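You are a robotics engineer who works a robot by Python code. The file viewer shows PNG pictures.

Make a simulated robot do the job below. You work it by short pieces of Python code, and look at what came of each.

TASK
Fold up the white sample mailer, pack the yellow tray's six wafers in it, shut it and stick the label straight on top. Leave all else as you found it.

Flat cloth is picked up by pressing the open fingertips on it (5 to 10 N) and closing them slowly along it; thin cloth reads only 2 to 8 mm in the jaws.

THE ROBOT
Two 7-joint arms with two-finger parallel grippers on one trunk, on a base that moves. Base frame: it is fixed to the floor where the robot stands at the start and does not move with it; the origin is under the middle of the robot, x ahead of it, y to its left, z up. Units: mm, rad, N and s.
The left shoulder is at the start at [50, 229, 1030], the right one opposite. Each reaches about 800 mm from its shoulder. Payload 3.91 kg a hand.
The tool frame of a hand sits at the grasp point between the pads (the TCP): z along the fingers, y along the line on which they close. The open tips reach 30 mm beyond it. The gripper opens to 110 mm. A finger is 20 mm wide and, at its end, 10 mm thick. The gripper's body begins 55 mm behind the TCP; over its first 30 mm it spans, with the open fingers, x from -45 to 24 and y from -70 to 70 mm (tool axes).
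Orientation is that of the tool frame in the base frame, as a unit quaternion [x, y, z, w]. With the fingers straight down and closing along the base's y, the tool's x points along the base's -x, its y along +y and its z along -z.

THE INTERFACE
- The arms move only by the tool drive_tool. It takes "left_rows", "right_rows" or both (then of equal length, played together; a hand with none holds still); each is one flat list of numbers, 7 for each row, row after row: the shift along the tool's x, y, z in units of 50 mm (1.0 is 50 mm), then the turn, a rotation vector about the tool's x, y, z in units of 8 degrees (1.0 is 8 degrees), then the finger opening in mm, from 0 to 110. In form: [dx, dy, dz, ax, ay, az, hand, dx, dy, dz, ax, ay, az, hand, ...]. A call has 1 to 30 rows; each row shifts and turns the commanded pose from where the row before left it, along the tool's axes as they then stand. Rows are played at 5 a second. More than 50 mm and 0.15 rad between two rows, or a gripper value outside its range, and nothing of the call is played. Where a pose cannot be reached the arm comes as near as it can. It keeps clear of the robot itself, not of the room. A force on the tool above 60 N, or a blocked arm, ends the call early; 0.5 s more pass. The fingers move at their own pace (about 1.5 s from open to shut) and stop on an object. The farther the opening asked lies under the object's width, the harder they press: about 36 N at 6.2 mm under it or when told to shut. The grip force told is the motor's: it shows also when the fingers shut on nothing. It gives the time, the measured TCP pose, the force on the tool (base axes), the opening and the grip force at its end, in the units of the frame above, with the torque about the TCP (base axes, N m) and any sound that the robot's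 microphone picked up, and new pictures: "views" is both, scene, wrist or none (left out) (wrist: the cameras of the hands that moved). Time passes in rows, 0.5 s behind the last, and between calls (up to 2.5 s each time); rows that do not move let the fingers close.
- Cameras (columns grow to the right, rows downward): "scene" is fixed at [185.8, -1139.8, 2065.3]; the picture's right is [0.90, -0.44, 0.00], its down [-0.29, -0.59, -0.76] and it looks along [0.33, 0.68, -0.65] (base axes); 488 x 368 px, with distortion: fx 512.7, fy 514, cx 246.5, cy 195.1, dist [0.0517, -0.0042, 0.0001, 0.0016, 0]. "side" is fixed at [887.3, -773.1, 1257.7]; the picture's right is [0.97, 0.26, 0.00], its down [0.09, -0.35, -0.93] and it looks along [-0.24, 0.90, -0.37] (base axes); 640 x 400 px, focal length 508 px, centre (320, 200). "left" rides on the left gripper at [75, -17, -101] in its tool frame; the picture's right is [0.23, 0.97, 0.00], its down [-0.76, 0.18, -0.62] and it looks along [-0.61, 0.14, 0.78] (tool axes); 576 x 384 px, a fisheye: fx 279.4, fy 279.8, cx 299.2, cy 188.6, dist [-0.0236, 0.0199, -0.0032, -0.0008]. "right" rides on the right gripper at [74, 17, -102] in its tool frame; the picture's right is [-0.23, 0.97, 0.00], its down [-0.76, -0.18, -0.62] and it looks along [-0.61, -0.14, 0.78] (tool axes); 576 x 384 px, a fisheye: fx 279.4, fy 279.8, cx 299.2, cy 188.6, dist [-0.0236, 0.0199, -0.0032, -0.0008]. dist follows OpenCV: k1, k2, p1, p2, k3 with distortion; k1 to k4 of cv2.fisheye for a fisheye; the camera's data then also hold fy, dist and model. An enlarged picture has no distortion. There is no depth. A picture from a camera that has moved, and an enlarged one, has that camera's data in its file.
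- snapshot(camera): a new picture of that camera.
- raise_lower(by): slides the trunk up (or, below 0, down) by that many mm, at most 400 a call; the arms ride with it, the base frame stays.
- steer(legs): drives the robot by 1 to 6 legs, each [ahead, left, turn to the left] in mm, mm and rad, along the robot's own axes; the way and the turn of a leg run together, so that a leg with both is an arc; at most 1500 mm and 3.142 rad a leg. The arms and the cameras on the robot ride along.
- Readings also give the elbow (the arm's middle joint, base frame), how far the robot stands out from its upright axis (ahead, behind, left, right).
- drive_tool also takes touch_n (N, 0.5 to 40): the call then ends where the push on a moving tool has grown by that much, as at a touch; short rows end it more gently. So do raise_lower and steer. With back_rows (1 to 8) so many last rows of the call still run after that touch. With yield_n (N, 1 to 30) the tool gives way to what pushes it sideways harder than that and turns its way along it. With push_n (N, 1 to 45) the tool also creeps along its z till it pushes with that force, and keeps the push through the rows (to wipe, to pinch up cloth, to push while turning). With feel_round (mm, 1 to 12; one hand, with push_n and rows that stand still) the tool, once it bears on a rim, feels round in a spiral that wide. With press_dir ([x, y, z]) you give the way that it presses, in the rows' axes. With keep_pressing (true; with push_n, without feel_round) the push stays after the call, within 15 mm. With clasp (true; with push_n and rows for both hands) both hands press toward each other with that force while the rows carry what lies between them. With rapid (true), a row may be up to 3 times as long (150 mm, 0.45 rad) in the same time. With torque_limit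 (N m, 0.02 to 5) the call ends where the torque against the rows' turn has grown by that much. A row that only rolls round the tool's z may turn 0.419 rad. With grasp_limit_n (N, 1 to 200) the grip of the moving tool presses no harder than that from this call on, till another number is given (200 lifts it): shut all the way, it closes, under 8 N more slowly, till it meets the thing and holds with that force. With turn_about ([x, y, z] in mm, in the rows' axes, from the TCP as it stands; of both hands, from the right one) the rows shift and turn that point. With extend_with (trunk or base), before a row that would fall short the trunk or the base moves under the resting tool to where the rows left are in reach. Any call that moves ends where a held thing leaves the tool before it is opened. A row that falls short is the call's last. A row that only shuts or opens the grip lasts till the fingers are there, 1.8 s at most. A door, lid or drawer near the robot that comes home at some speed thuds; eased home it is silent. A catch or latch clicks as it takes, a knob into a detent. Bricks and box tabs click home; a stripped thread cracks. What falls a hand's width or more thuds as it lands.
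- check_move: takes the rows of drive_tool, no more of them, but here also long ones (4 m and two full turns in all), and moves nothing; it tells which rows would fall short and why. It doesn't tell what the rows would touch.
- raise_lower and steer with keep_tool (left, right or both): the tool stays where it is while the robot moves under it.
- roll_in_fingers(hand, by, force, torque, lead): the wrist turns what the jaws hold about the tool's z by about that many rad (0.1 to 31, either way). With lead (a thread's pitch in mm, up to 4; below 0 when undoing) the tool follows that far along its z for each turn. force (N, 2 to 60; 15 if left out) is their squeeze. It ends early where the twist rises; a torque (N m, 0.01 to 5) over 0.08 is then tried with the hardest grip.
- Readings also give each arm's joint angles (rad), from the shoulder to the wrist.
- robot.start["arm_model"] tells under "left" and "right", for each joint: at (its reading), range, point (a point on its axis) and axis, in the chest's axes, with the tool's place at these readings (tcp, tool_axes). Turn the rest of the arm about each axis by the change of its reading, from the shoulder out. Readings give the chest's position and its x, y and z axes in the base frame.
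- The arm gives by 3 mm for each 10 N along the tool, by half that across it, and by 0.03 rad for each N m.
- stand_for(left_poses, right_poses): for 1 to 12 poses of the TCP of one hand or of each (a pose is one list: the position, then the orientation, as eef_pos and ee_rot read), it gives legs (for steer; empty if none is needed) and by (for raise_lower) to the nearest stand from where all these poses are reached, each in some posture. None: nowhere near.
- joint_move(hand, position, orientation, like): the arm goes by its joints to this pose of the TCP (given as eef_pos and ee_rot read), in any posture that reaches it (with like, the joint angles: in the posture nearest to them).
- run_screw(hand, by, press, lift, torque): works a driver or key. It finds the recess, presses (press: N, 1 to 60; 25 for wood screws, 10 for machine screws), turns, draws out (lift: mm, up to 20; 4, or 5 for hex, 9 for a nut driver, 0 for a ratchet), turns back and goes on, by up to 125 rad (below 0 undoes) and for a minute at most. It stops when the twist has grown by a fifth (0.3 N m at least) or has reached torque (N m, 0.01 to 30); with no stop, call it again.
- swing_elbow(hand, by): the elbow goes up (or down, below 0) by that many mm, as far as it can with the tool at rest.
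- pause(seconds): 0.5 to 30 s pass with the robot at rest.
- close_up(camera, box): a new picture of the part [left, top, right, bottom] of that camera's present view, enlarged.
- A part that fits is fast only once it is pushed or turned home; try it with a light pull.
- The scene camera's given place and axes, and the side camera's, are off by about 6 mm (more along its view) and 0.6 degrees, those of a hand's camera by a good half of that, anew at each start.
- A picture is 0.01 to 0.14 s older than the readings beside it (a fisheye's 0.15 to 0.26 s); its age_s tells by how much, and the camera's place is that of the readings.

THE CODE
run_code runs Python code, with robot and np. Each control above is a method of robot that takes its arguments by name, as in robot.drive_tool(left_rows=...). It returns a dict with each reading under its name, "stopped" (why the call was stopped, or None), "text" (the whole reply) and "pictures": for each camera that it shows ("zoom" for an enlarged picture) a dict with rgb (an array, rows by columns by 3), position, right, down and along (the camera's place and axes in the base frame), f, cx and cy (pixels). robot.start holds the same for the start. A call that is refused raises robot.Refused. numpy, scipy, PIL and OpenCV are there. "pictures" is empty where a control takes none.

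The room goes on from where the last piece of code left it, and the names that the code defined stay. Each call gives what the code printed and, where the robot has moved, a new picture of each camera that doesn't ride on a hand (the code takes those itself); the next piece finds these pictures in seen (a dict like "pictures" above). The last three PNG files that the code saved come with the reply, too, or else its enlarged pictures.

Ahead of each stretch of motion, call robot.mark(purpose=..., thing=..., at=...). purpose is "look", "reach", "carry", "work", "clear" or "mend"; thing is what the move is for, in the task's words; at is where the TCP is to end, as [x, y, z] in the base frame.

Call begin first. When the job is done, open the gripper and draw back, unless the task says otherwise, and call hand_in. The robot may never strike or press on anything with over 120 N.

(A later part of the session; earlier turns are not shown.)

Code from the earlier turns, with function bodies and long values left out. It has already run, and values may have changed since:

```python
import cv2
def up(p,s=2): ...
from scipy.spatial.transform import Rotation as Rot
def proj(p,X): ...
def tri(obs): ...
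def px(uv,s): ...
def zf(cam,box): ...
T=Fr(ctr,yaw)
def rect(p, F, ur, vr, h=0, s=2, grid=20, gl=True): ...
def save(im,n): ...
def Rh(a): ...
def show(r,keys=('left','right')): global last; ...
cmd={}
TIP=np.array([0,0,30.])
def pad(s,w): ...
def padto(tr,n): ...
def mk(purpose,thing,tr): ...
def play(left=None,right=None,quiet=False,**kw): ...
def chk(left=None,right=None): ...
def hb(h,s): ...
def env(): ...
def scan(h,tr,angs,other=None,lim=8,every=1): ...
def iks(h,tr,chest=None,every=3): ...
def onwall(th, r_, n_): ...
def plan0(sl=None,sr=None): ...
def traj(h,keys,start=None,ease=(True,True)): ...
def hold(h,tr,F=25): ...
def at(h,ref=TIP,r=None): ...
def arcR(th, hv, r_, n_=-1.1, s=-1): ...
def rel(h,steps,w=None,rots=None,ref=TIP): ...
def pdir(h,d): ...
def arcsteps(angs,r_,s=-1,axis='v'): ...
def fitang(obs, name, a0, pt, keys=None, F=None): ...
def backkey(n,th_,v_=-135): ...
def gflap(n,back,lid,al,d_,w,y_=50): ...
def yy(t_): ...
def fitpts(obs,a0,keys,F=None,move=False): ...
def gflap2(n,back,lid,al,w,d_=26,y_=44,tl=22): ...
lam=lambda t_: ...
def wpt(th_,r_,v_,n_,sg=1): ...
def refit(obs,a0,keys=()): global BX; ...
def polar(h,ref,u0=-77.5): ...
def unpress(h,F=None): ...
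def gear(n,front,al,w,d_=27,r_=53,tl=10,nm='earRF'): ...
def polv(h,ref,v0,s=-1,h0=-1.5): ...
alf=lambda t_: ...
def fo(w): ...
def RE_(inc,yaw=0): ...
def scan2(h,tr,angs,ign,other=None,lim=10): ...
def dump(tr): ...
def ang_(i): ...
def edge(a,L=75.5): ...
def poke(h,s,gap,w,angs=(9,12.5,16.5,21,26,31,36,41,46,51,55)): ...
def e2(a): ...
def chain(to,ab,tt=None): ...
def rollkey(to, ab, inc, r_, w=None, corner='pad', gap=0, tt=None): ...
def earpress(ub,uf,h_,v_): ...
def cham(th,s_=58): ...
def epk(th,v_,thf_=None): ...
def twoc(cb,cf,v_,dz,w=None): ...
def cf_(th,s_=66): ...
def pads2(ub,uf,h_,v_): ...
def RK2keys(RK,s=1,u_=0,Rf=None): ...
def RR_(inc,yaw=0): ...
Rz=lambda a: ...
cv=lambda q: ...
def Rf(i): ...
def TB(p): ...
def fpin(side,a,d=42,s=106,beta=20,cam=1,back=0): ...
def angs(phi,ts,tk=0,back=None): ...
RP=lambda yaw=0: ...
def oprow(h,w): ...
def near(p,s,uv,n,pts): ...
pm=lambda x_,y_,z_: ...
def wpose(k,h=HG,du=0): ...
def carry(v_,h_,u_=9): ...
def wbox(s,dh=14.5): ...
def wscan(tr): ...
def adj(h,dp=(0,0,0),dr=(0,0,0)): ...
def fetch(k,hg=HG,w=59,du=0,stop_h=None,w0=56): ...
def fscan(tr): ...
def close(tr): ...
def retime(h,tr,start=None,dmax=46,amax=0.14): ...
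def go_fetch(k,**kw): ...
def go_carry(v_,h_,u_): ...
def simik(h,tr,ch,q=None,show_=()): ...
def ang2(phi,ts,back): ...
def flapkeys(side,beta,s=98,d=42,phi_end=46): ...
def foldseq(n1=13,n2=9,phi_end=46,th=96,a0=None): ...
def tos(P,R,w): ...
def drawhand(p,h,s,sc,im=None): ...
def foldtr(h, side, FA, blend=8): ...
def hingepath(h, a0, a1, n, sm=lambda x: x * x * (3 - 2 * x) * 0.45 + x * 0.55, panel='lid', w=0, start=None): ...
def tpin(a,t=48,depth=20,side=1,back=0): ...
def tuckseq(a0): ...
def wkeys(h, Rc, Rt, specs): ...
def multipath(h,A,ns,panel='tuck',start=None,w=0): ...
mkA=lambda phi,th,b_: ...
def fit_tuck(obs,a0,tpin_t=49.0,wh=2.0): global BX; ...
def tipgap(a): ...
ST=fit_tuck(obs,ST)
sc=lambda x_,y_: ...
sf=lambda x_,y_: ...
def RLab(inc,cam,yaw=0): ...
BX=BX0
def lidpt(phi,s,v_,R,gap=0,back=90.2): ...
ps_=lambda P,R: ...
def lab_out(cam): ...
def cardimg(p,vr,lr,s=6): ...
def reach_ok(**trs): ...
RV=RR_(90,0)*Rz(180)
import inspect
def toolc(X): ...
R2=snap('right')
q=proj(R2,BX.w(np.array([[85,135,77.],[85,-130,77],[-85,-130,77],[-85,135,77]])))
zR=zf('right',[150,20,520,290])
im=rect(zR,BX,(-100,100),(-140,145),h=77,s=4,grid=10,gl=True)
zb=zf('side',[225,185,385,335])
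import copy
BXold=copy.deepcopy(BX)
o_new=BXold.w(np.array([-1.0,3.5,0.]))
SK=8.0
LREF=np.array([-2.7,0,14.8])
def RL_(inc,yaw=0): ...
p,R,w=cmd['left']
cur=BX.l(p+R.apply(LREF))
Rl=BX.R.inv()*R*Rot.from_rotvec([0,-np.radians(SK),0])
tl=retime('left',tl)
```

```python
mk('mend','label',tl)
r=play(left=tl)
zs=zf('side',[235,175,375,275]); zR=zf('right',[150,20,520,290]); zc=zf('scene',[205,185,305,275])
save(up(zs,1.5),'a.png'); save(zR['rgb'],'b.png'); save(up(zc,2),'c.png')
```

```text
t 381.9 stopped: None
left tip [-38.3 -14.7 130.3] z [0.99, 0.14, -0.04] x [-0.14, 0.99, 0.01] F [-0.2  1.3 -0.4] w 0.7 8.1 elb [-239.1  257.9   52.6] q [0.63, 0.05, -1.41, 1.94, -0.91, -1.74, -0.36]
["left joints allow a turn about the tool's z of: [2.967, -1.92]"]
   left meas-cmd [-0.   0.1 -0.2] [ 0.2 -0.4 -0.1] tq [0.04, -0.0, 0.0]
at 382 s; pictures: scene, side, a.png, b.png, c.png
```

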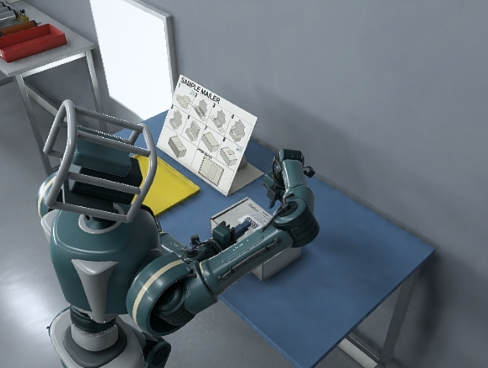

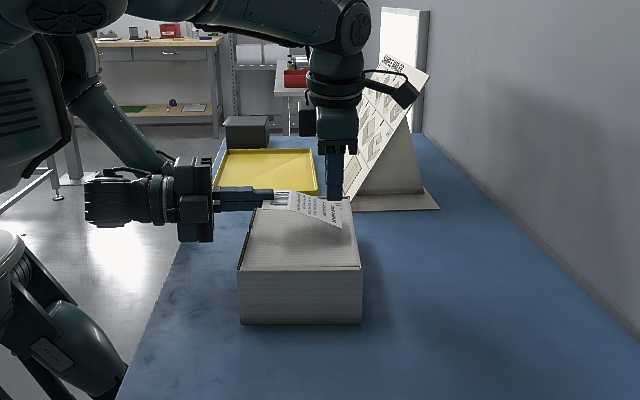

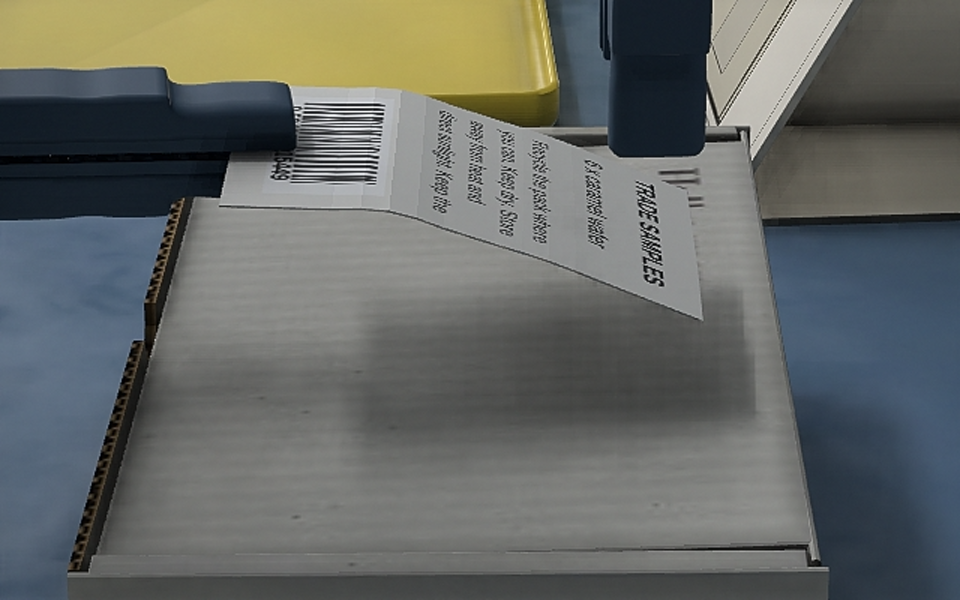

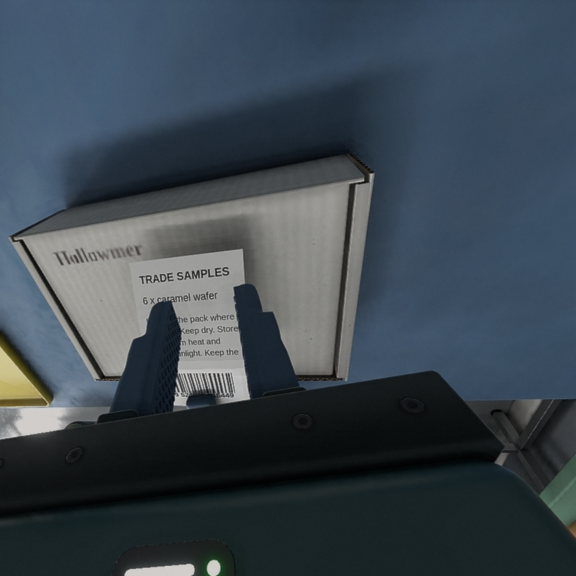

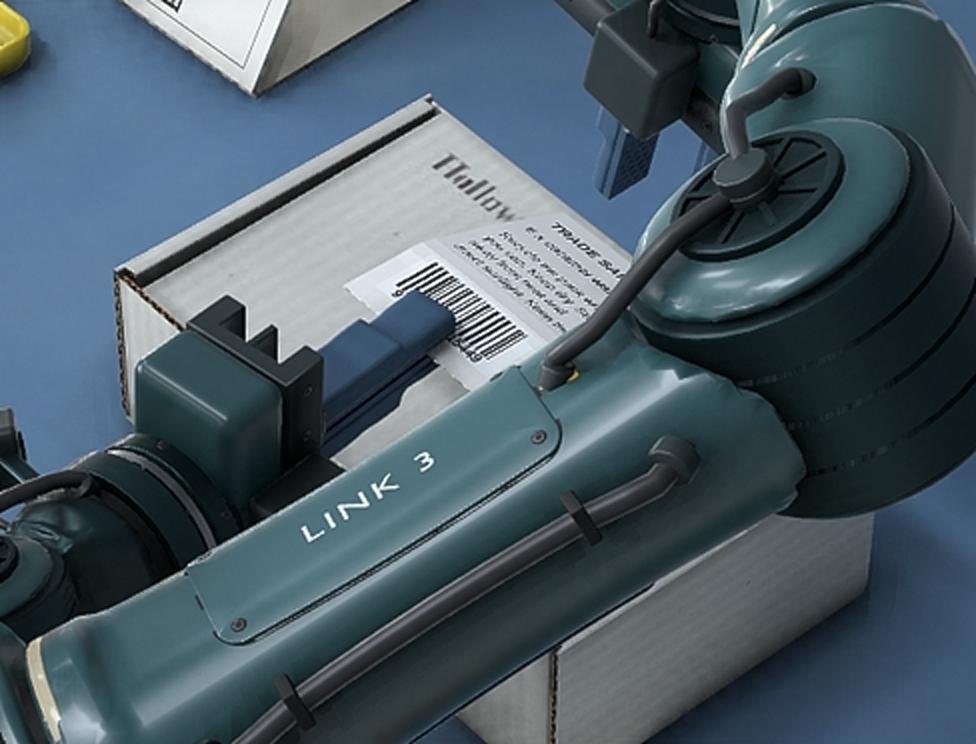

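```python
A_=tri([(zs,px([690,188],1.5)),(zR,[130.5,262.5])]); B_=tri([(zs,px([703,320],1.5)),(zR,[243,249.5])])
print(BX.l(A_[0]),A_[1],BX.l(B_[0]),B_[1])
zR2=zf('right',[215,90,375,200])
h0=(BX.l(A_[0])[2]+BX.l(B_[0])[2])/2
save(np.hstack([rect(zR2,BX,(0,95),(-80,40),h=h0,s=6,grid=10),rect(zR2,BX,(0,95),(-80,40),h=77,s=6,grid=10)]),'a.png')
```

```text
[ 56.5  15.4 105.5] [0.1, 0.1] [ 55.5 -57.7 103.7] [0.4, 0.4]
at 382 s; pictures: a.png
```

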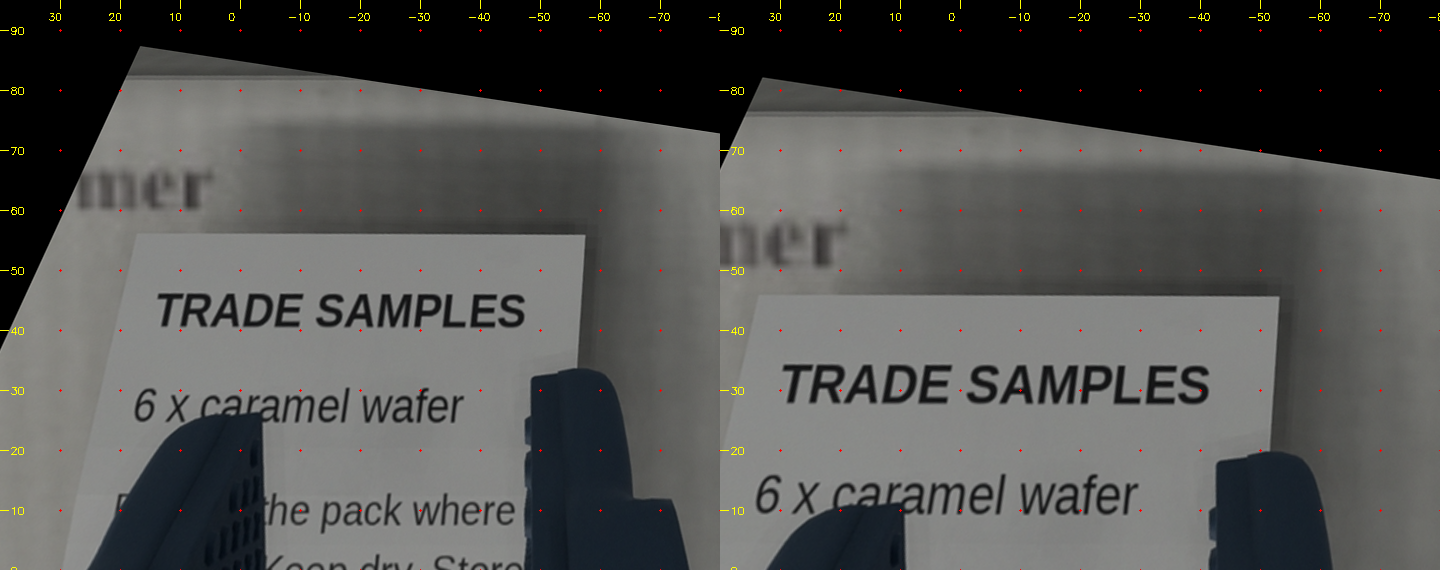

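```python
tl=traj('left',[(4,(-52.2,-19.0,107),RL_(3,0.1),0,LREF),(4,(-55.4,-19.0,93.2),RL_(8,0.1),0,LREF)])
trr=traj('right',[(3,(42,-30,138),RR_(82,0)*Rz(180),30),(5,(39,-19.5,92),RV,30)])
scan('left',tl,dict(ST,lid=91.7),other=trr,lim=5)
if reach_ok(left=tl,right=trr):
    mk('carry','label',tl)
    r=play(left=tl,right=trr)
    zs=zf('side',[235,175,375,275]); zR=zf('right',[120,0,520,300])
    save(up(zs,1.5),'a.png'); save(rect(zR,BX,(-90,90),(-110,70),h=78.5,s=5,grid=10),'b.png')
```

```text
7 [(3.8, 'F-', 'front')]
every row is in reach
t 384.1 stopped: None
left tip [-41.  -13.7  91.6] z [0.98, 0.14, -0.13] x [-0.13, 0.99, 0.02] F [-0.2 -0.2 -0.1] w 0.7 8.4 elb [-256.8  266.5   43. ] q [0.57, 0.06, -1.4, 1.91, -0.87, -1.72, -0.32]
right tip [ 40.  -19.8  89.9] z [-0.0, -0.0, -1.0] x [1.0, -0.0, -0.0] F [ 0.4 -0.4  1. ] w 29.9 0.1 elb [-138.5 -231.   410. ] q [1.96, 0.16, -2.18, 1.31, -1.02, 1.2, 0.96]
["left joints allow a turn about the tool's z of: [2.967, -1.745]", "right joints allow a turn about the tool's z of: [2.269, -4.014]"]
   left meas-cmd [-0.2  0.6  0.2] [-0.1 -0.4 -0.3] tq [0.01, 0.02, 0.04]
   right meas-cmd [ 1.1 -0.3 -2.1] [-0.1  0.1 -0.1] tq [-0.04, 0.02, 0.0]
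at 384 s; pictures: scene, side, a.png, b.png
```

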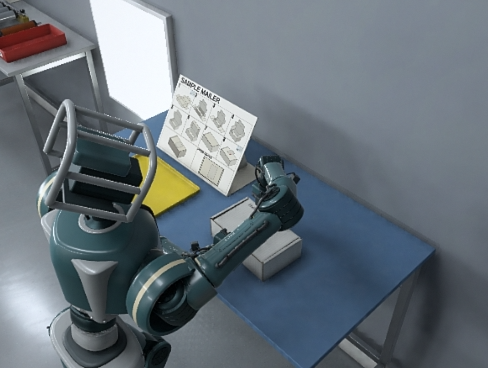

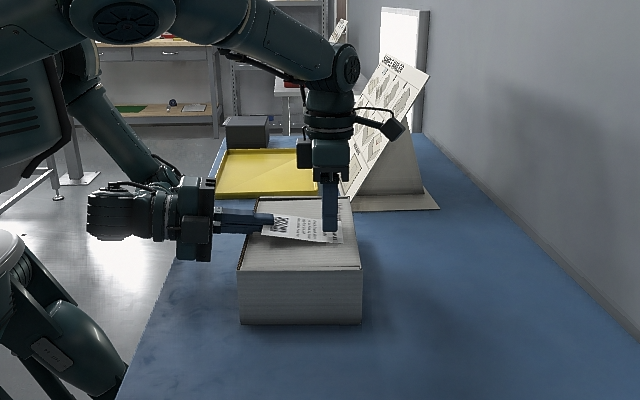

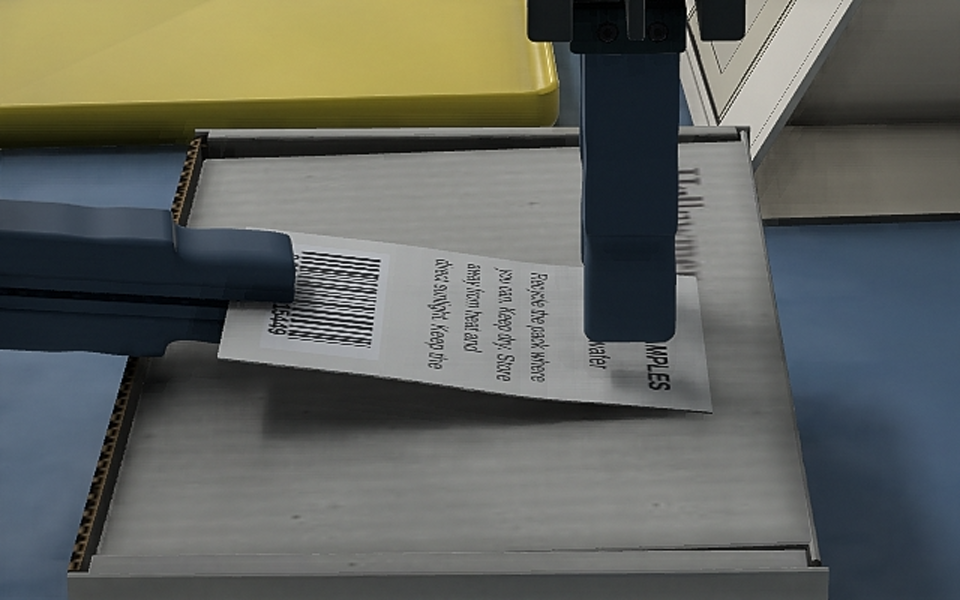

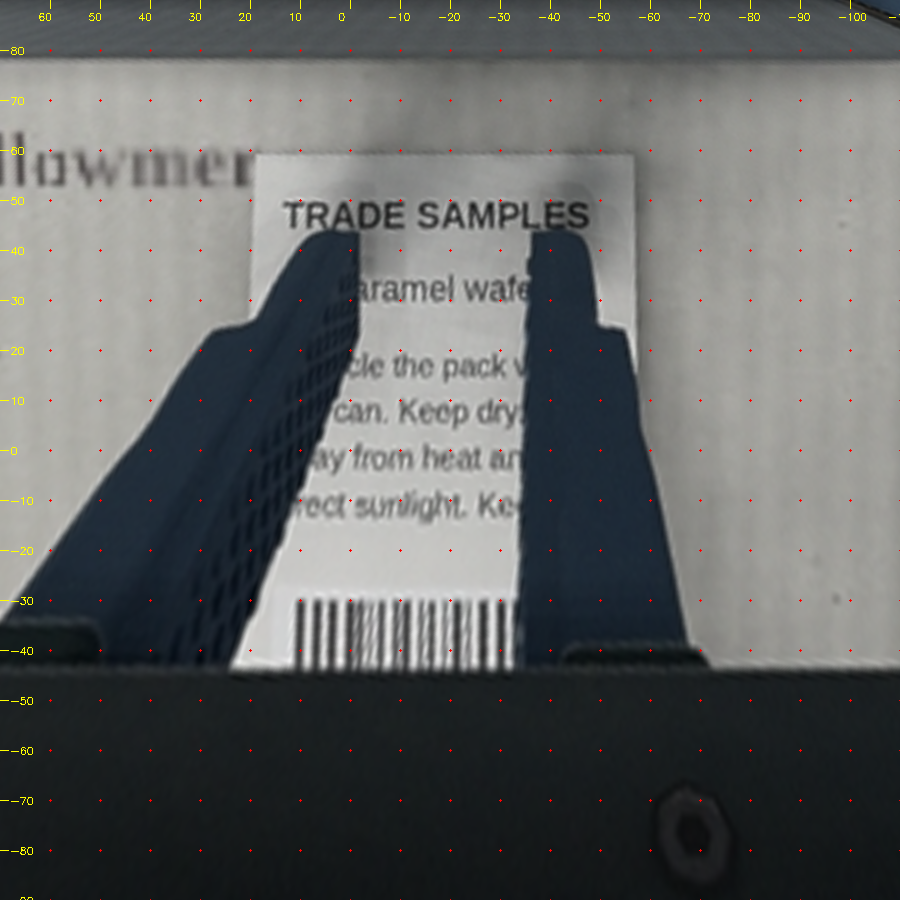

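```python
trr=traj('right',[(2,(38.3,-19.3,82),RV,30),(3,(38.3,-19.3,74.5),RV,30)]); trr+= [trr[-1]]*2
mk('work','label',trr)
r=play(right=trr)
Fz=BX.R.inv().apply(r['right_contact_force'])[2]
if Fz>8 and not r['stopped']:
    tl=rel('left',[(0,0,2.5),(0,0,2.5)],w=10); tl[0]=(tl[0][0],tl[0][1],5.5)
    p,R,w=tl[-1]
    tl+=[(p+BX.R.apply([-d,0,0.06*d]),R,10) for d in (2,7,12,17,22,27,32)]
    mk('clear','label',tl)
    r=play(left=tl,touch_n=6)
    show(r,('right',))
zs=zf('side',[235,175,375,275]); zR=zf('right',[120,0,520,300])
save(up(zs,1.5),'a.png'); save(rect(zR,BX,(-90,90),(-110,70),h=77,s=5,grid=10),'b.png')
```

```text
t 385.6 stopped: None
right tip [ 40.7 -19.2  78.1] z [0.0, -0.0, -1.0] x [1.0, -0.0, 0.0] F [-2.1 -1.4  9.3] w 29.9 0.0 elb [-138.4 -228.2  403.1] q [1.94, 0.16, -2.19, 1.31, -1.04, 1.18, 0.97]
["right joints allow a turn about the tool's z of: [2.269, -4.014]"]
   right meas-cmd [2.3 0.1 3.6] [-0.  -0.2 -0.2] tq [-0.06, -0.03, 0.03]
t 388.4 stopped: None
left tip [-71.9 -16.   98.5] z [0.98, 0.14, -0.13] x [-0.14, 0.99, 0.02] F [-0.2 -0.4 -0.4] w 9.4 0.0 elb [-289.   257.3   25.9] q [0.45, 0.04, -1.39, 1.98, -1.0, -1.72, -0.42]
["left joints allow a turn about the tool's z of: [2.793, -0.873]"]
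   left meas-cmd [ 1.  -1.8  0.2] [ 0.  -0.4 -0.1] tq [-0.01, -0.02, -0.01]
t 388.4 stopped: None
right tip [ 40.6 -19.2  78.1] z [0.0, -0.0, -1.0] x [1.0, -0.0, 0.0] F [-0.9 -0.9  9.3] w 29.9 0.1 elb [-139.3 -230.   403.5] q [1.94, 0.16, -2.19, 1.31, -1.03, 1.18, 0.97]
["left joints allow a turn about the tool's z of: [2.793, -0.873]"]
at 388 s; pictures: scene, side, a.png, b.png
```

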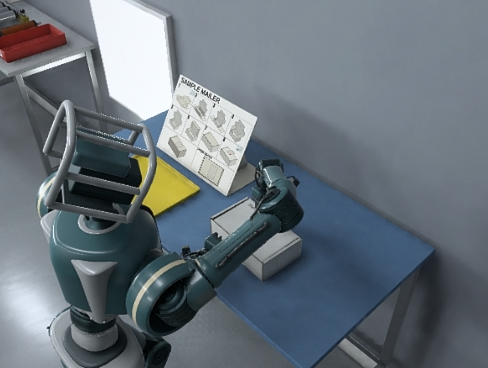

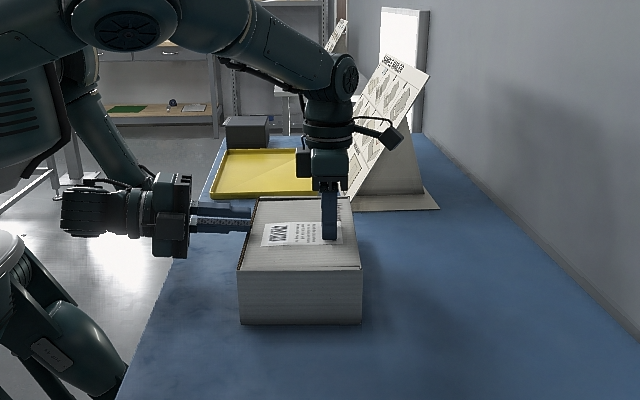

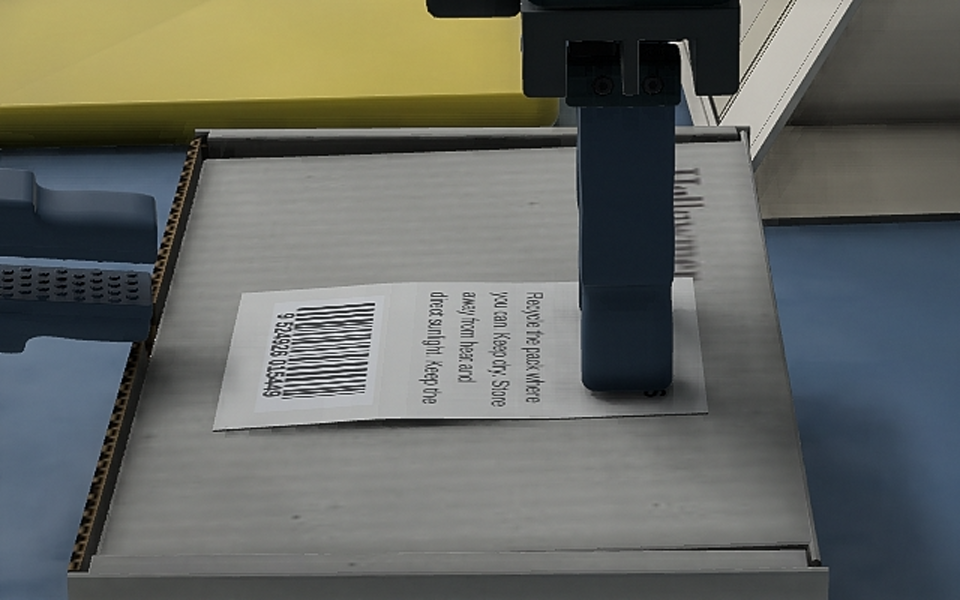

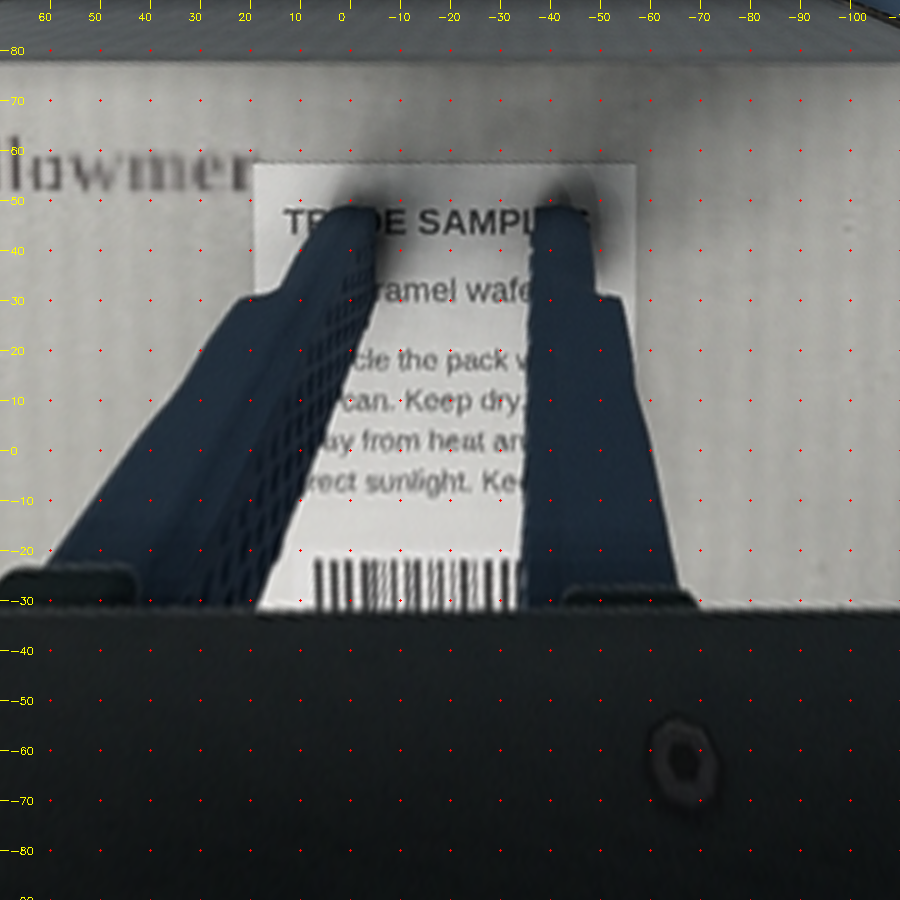

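```python
tl=traj('left',[(4,(-92,30,118),RLab(9,1,-6),30),(6,(-112,160,165),RLab(12,1,-32),70),(4,(-125,225,190),RLab(15,1,-40),90)])
tl=retime('left',tl)
p,R,w=cmd['right']
trr=traj('right',[(2,(38.3,-19.3,72.8),RV,30),(2,(38.3,-19.3,72.8),RV,30),(2,(36,-19.3,87),RV,30),(2,(4,-19.3,88),RV,30),(1,(-0.5,-19.3,81),RV,30),(3,(-0.5,-19.3,71.5),RV,30)]); trr+=[trr[-1]]*3
print(len(tl),len(trr)); print([np.round(BX.l(s[0]+s[1].apply(TIP)),1).tolist() for s in trr])
scan('left',tl,dict(ST,lid=91.7),other=trr,lim=10)
if reach_ok(left=tl,right=trr):
    mk('work','label',trr)
    r=play(left=tl,right=trr)
    zs=zf('side',[235,175,375,275]); zR=zf('right',[120,0,520,300])
    save(up(zs,1.5),'a.png'); save(rect(zR,BX,(-90,90),(-110,70),h=77,s=5,grid=10),'b.png')
```

```text
14 15
[[38.3, -19.3, 73.6], [38.3, -19.3, 72.8], [38.3, -19.3, 72.8], [38.3, -19.3, 72.8], [37.7, -19.3, 79.7], [36.0, -19.3, 87.0], [21.1, -19.3, 87.7], [4.0, -19.3, 88.0], [-0.5, -19.3, 81.0], [-0.5, -19.3, 76.6], [-0.5, -19.3, 73.2], [-0.5, -19.3, 71.5], [-0.5, -19.3, 71.5], [-0.5, -19.3, 71.5], [-0.5, -19.3, 71.5]]
0 [(6.2, 'f-', 'front')]
1 [(8.7, 'f-', 'front')]
left hand would fall short: row 6, 7, 8, 9, 10, 11, 12, 13, 14 (row 6: joint 4 at its end (1 is at the shoulder); short by 6.0 mm and 0.017 rad; the last pose is in reach with the trunk moved by 50.0 mm; with extend_with the robot looks for a place from which the rows are in reach)
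at 388 s; pictures: scene, side
```

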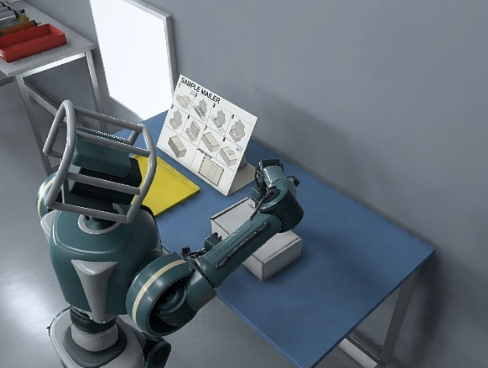

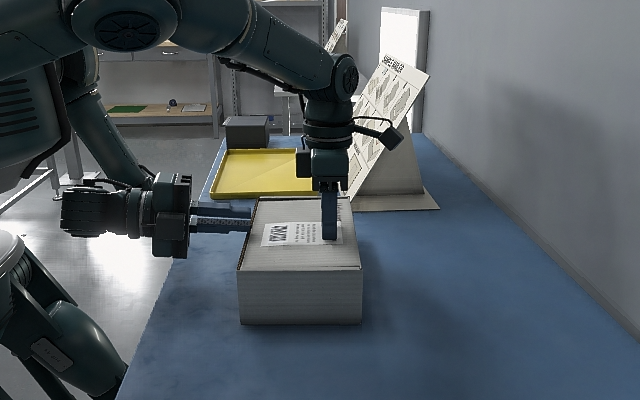

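```python
tl=traj('left',[(2,(-73,5,112),RLab(8,1,-1),18),(3,(-72,75,137),RLab(9,1,-22),40),(5,(-70,190,165),RLab(14,1,-50),75),(3,(-72,235,185),RLab(18,1,-60),90)])
tl=retime('left',tl); print(len(tl))
scan('left',tl,dict(ST,lid=91.7),other=trr,lim=10)
if reach_ok(left=tl,right=trr):
    mk('work','label',trr)
    r=play(left=tl,right=trr)
    zs=zf('side',[235,175,375,275]); zR=zf('right',[120,0,520,300])
    save(up(zs,1.5),'a.png'); save(rect(zR,BX,(-90,90),(-110,70),h=77,s=5,grid=10),'b.png')
```

```text
13
0 [(9.8, 'f-', 'front')]
left hand would fall short: row 6, 7, 8, 9, 10, 11, 12, 13 (row 6: joint 4 at its end (1 is at the shoulder); short by 19.0 mm and 0.07 rad; another posture of the arm reaches the last pose; with extend_with the robot looks for a place from which the rows are in reach)
at 388 s; pictures: scene, side
```

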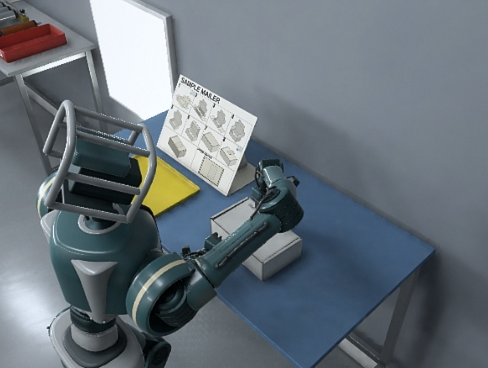

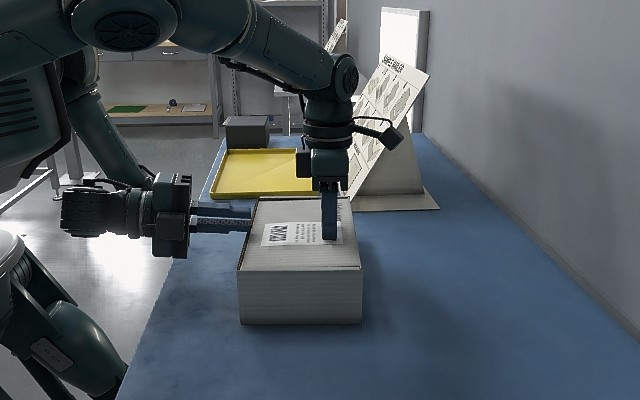

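```python
tl=traj('left',[(2,(-70,3,113),RLab(7,1,-5),14),(3,(-58,70,138),RLab(6,1,-27),28),(4,(-52,160,152),RLab(8,1,-56),60),(3,(-55,225,170),RLab(14,1,-68),85)])
tl=retime('left',tl); print(len(tl))
ch=np.array(last['chest position'],float)
E,Q,Wr,El=simik('left',tl,ch); print(Q[:,3].round(2),E.round(1))
scan('left',tl,dict(ST,lid=91.7),other=trr,lim=10)
if Q[:,3].max()<2.47 and reach_ok(left=tl,right=trr):
    mk('work','label',trr)
    r=play(left=tl,right=trr)
    zs=zf('side',[235,175,375,275]); zR=zf('right',[120,0,520,300])
    save(up(zs,1.5),'a.png'); save(rect(zR,BX,(-90,90),(-110,70),h=77,s=5,grid=10),'b.png')
```

```text
12
[2.1 2.2 2.3 2.4 2.4 2.4 2.4 2.3 2.2 2.1 2.  2. ] [0. 0. 0. 0. 0. 0. 0. 0. 0. 0. 0. 0.]
every row is in reach
t 391.5 stopped: None
left tip [-56.7 224.4 171. ] z [0.37, -0.9, -0.24] x [0.93, 0.37, 0.01] F [ 0.3  0.7 -0.3] w 84.7 0.1 elb [-374.7  567.4  267.1] q [0.76, 1.43, -0.96, 1.98, -0.4, 0.69, 0.08]
right tip [  0.9 -17.4  77.6] z [0.01, 0.0, -1.0] x [1.0, -0.0, 0.01] F [-2.4 -3.4 15.8] w 30.0 0.0 elb [-147.9 -244.4  419.5] q [2.0, 0.2, -2.19, 1.51, -1.07, 1.12, 1.1]
["left joints allow a turn about the tool's z of: [3.665, -2.967]", "right joints allow a turn about the tool's z of: [2.094, -4.189]"]
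   left meas-cmd [-1.8 -0.6  1. ] [ 0.2 -0.5 -0. ] tq [-0.04, -0.03, 0.02]
   right meas-cmd [1.2 1.9 6.1] [ 0.1 -0.5 -0.2] tq [-0.1, -0.07, 0.07]
at 392 s; pictures: scene, side, a.png, b.png
```

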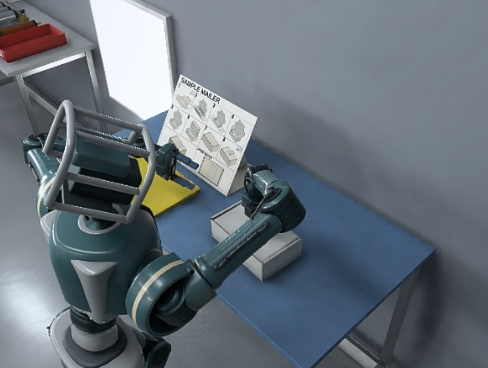

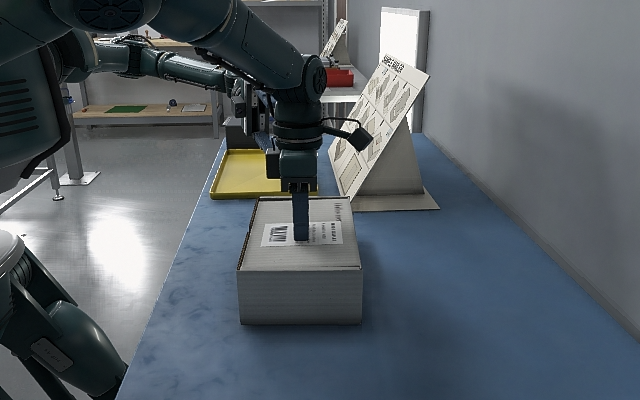

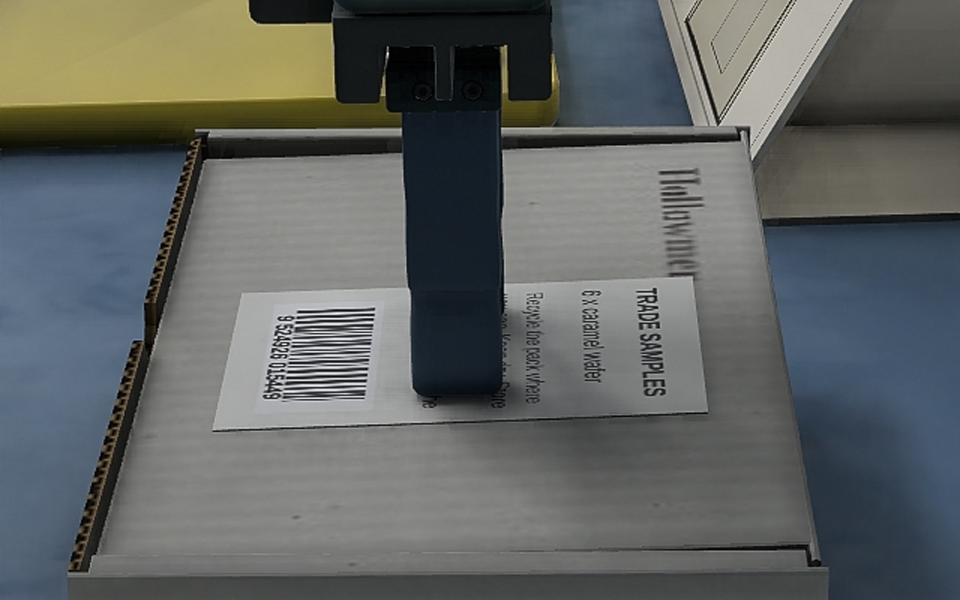

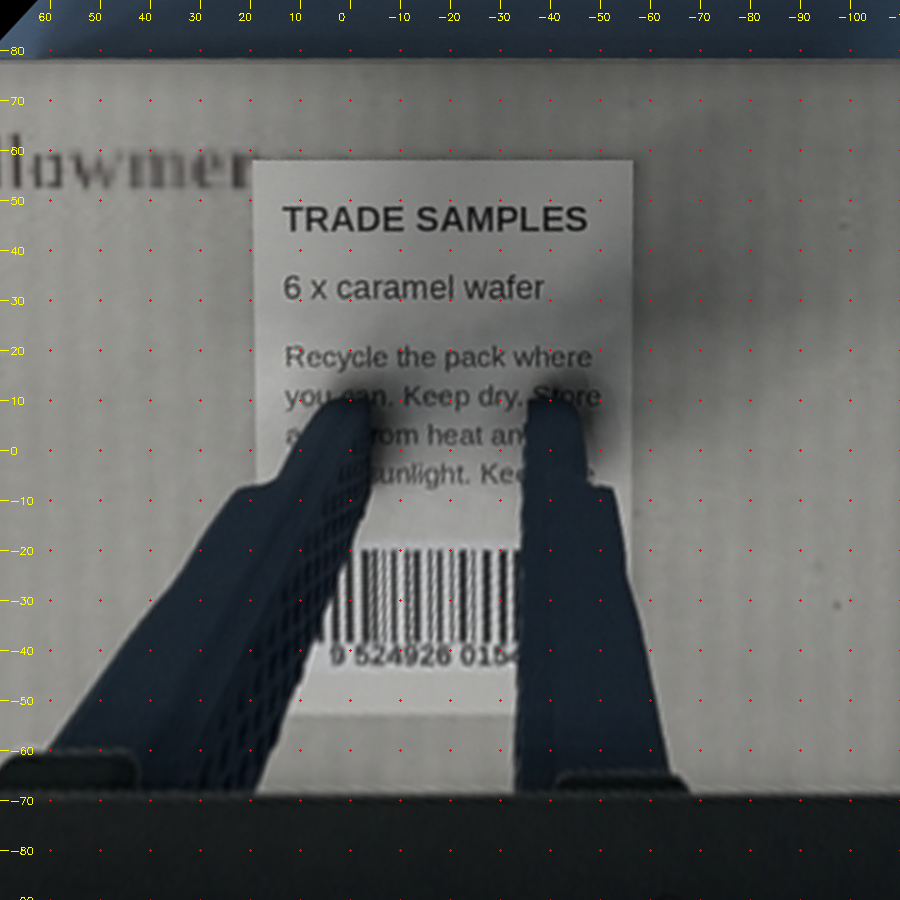

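```python
trr=traj('right',[(2,(-2,-19.8,86),RV,30),(2,(-33,-20,87),RV,30),(1,(-38,-20,80),RV,30),(3,(-38,-20,70.5),RV,30)]); trr+=[trr[-1]]*4
if reach_ok(right=trr):
    mk('work','label',trr)
    r=play(right=trr)
    zs=zf('side',[235,175,375,275]); zR=zf('right',[120,0,520,300])
    save(up(zs,1.5),'a.png'); save(rect(zR,BX,(-90,90),(-110,70),h=77,s=5,grid=10),'b.png')
```

```text
every row is in reach
t 394.0 stopped: None
right tip [-37.2 -19.1  75. ] z [0.01, 0.0, -1.0] x [1.0, -0.0, 0.01] F [-1.2 -2.  14.9] w 30.0 0.2 elb [-154.6 -247.4  438.1] q [2.06, 0.22, -2.22, 1.68, -1.08, 1.05, 1.21]
["right joints allow a turn about the tool's z of: [2.094, -4.189]"]
   right meas-cmd [0.6 0.8 4.5] [ 0.2 -0.4 -0.2] tq [-0.03, -0.1, -0.02]
at 394 s; pictures: scene, side, a.png, b.png
```

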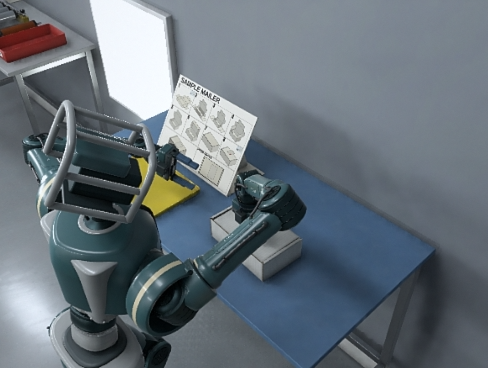

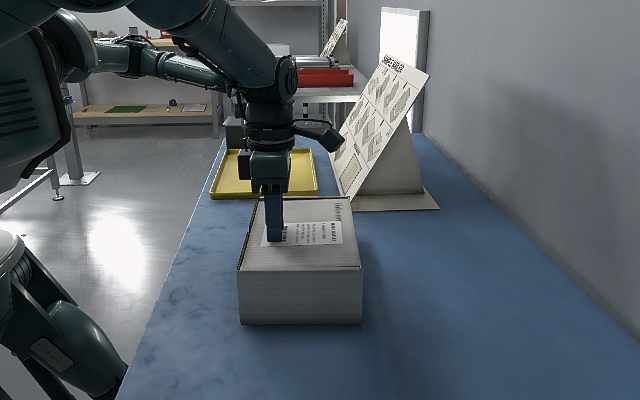

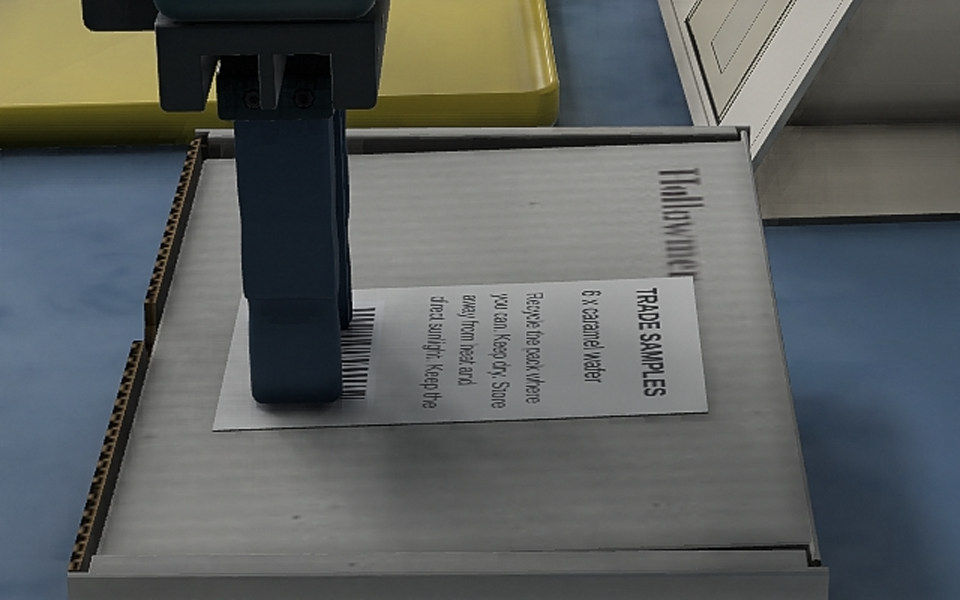

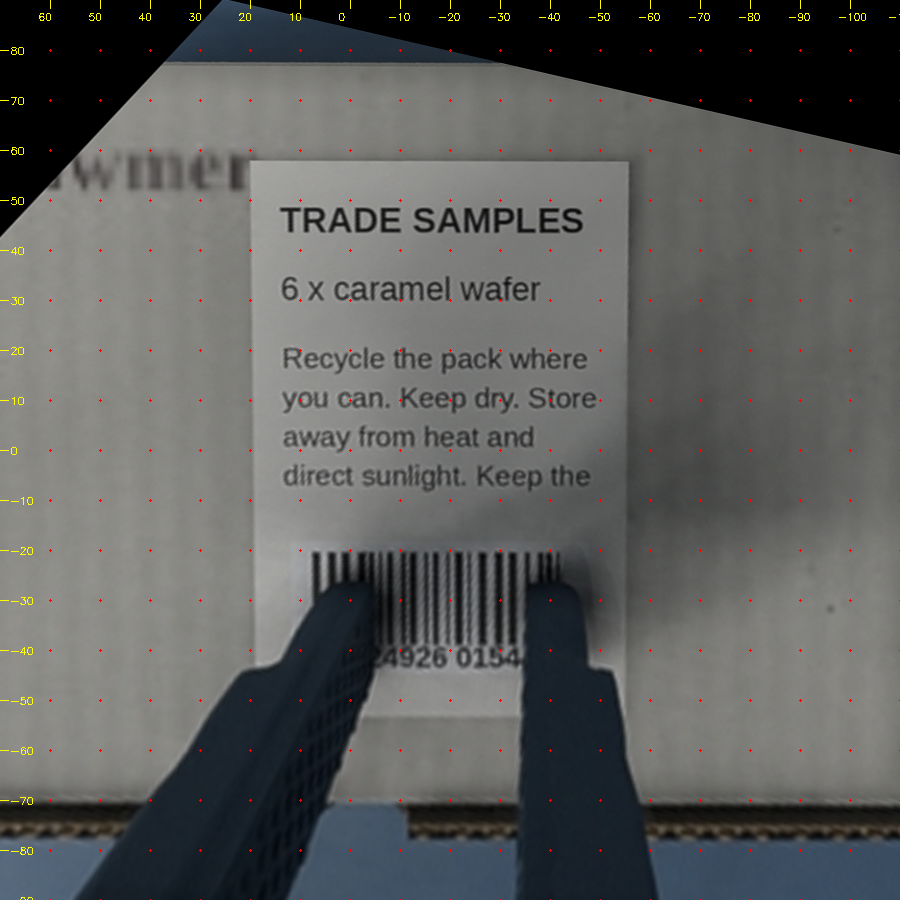

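```python
z0=zf('side',[245,205,365,275])
trr=traj('right',[(2,(-37.6,-19.4,73.9),RV,30),(4,(-43,-19.4,73.7),RV,30)])
mk('work','label',trr)
r=play(right=trr)
z1=zf('side',[245,205,365,275])
save(np.vstack([up(z0,1.5),up(z1,1.5)]),'a.png')
d=np.abs(z0['rgb'].astype(int)-z1['rgb'].astype(int)).sum(2); save(cv2.resize(np.clip(d*2,0,255).astype(np.uint8),None,fx=1.5,fy=1.5),'b.png')
zR=zf('right',[120,0,520,300]); save(rect(zR,BX,(-90,90),(-110,70),h=77,s=5,grid=10),'c.png')
```

```text
t 395.5 stopped: None
right tip [-41.  -18.9  76.2] z [0.01, 0.0, -1.0] x [1.0, -0.0, 0.01] F [ 2.9 -0.3  6.1] w 29.9 0.1 elb [-155.1 -250.6  438.5] q [2.07, 0.22, -2.22, 1.7, -1.09, 1.04, 1.22]
["right joints allow a turn about the tool's z of: [2.094, -4.189]"]
   right meas-cmd [1.8 0.5 2.5] [ 0.1 -0.4 -0.2] tq [0.01, -0.13, 0.02]
at 395 s; pictures: scene, side, a.png, b.png, c.png
```

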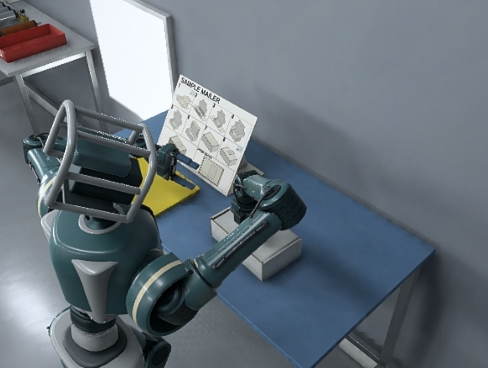

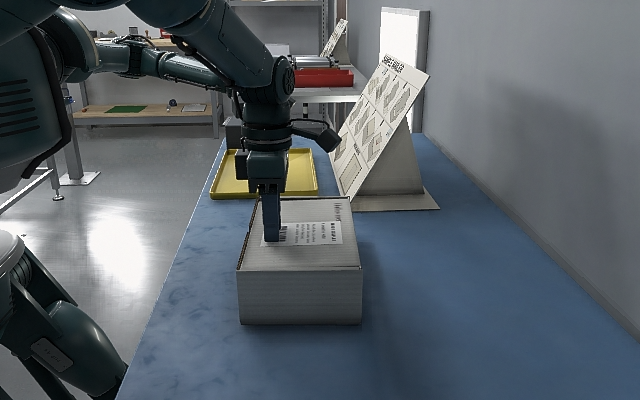

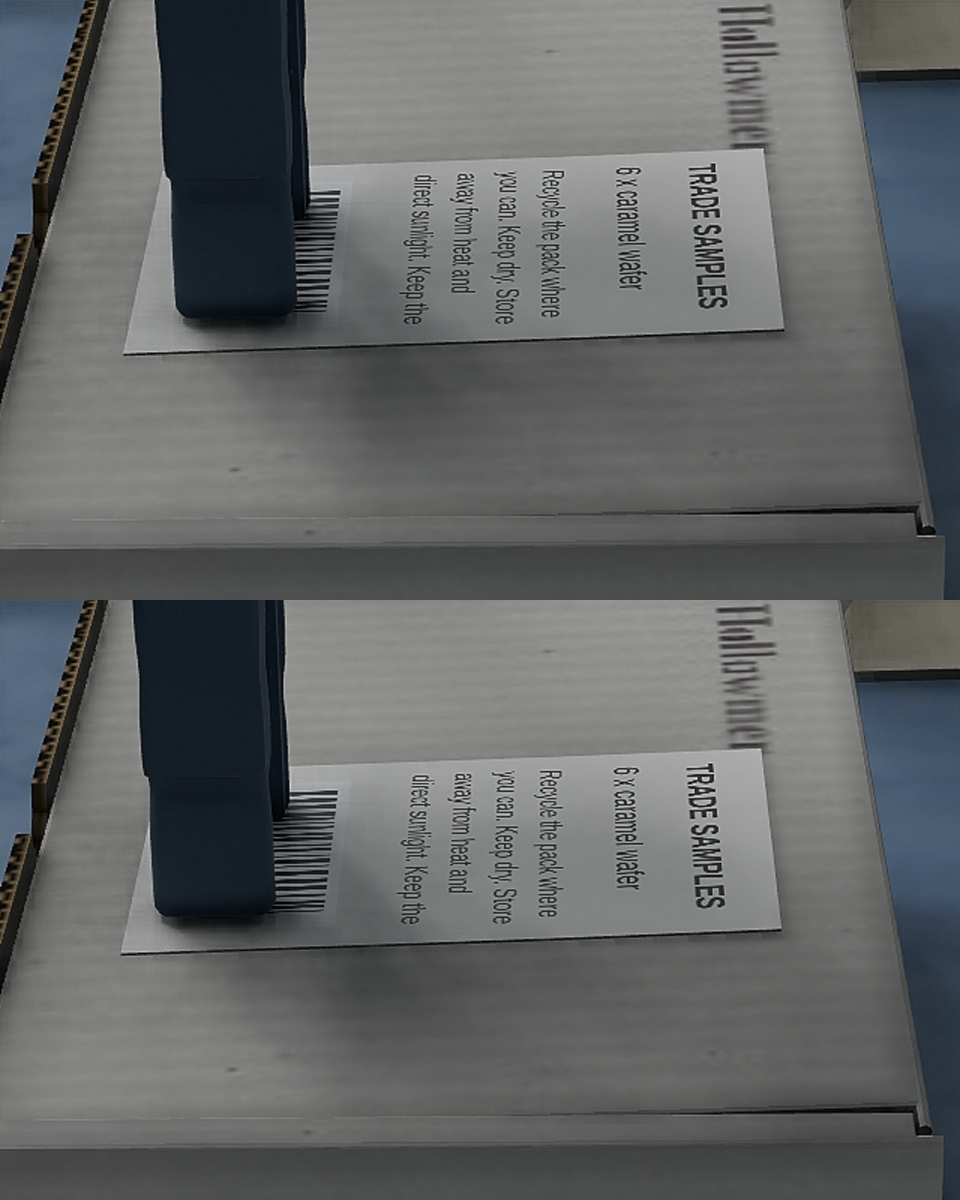

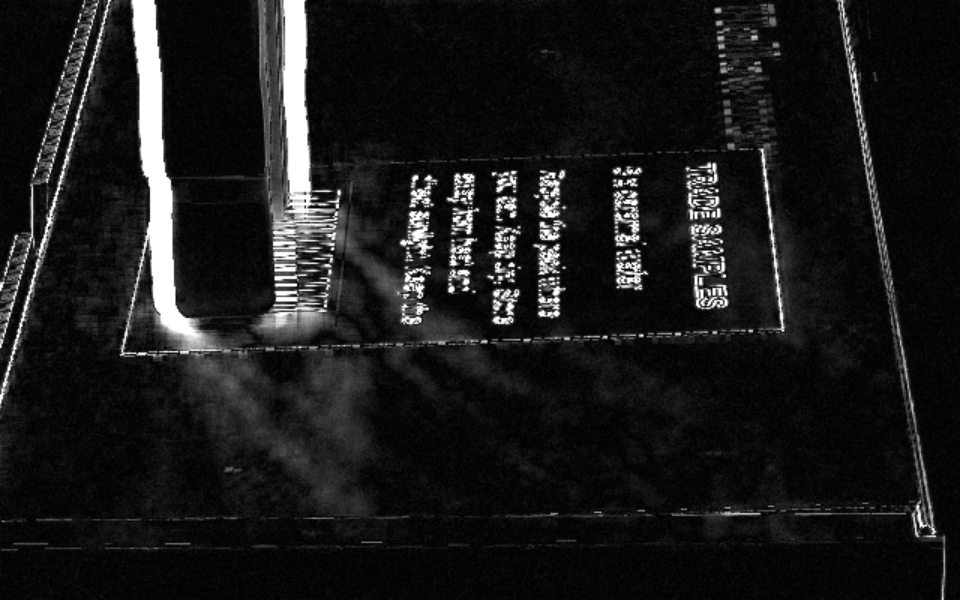

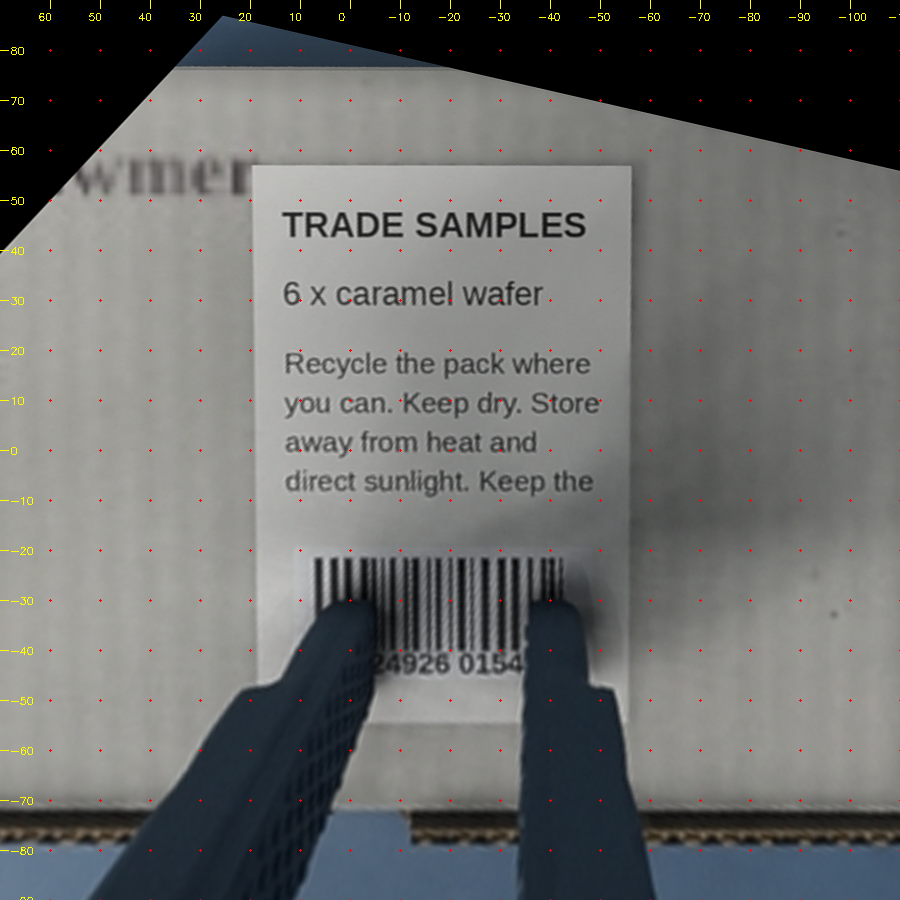

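```python
trr=traj('right',[(2,(-38,-19.6,86),RV,30),(3,(32,-19.6,90),RV,30),(1,(38,-19.6,82),RV,30),(3,(38,-19.6,71.3),RV,30)]); trr+=[trr[-1]]*4
if reach_ok(right=trr):
    mk('work','label',trr)
    r=play(right=trr)
    zs=zf('side',[235,175,375,275]); save(up(zs,1.5),'a.png')
```

```text
every row is in reach
t 398.1 stopped: None
right tip [ 38.  -19.8  78.2] z [0.01, 0.0, -1.0] x [1.0, -0.0, 0.01] F [-3.8 -3.1 17.6] w 29.9 0.0 elb [-138.5 -230.7  404.4] q [1.94, 0.17, -2.18, 1.32, -1.05, 1.18, 0.98]
["right joints allow a turn about the tool's z of: [2.094, -4.014]"]
   right meas-cmd [-0.2 -0.3  6.9] [ 0.2 -0.4 -0.2] tq [-0.08, -0.09, 0.07]
at 398 s; pictures: scene, side, a.png
```

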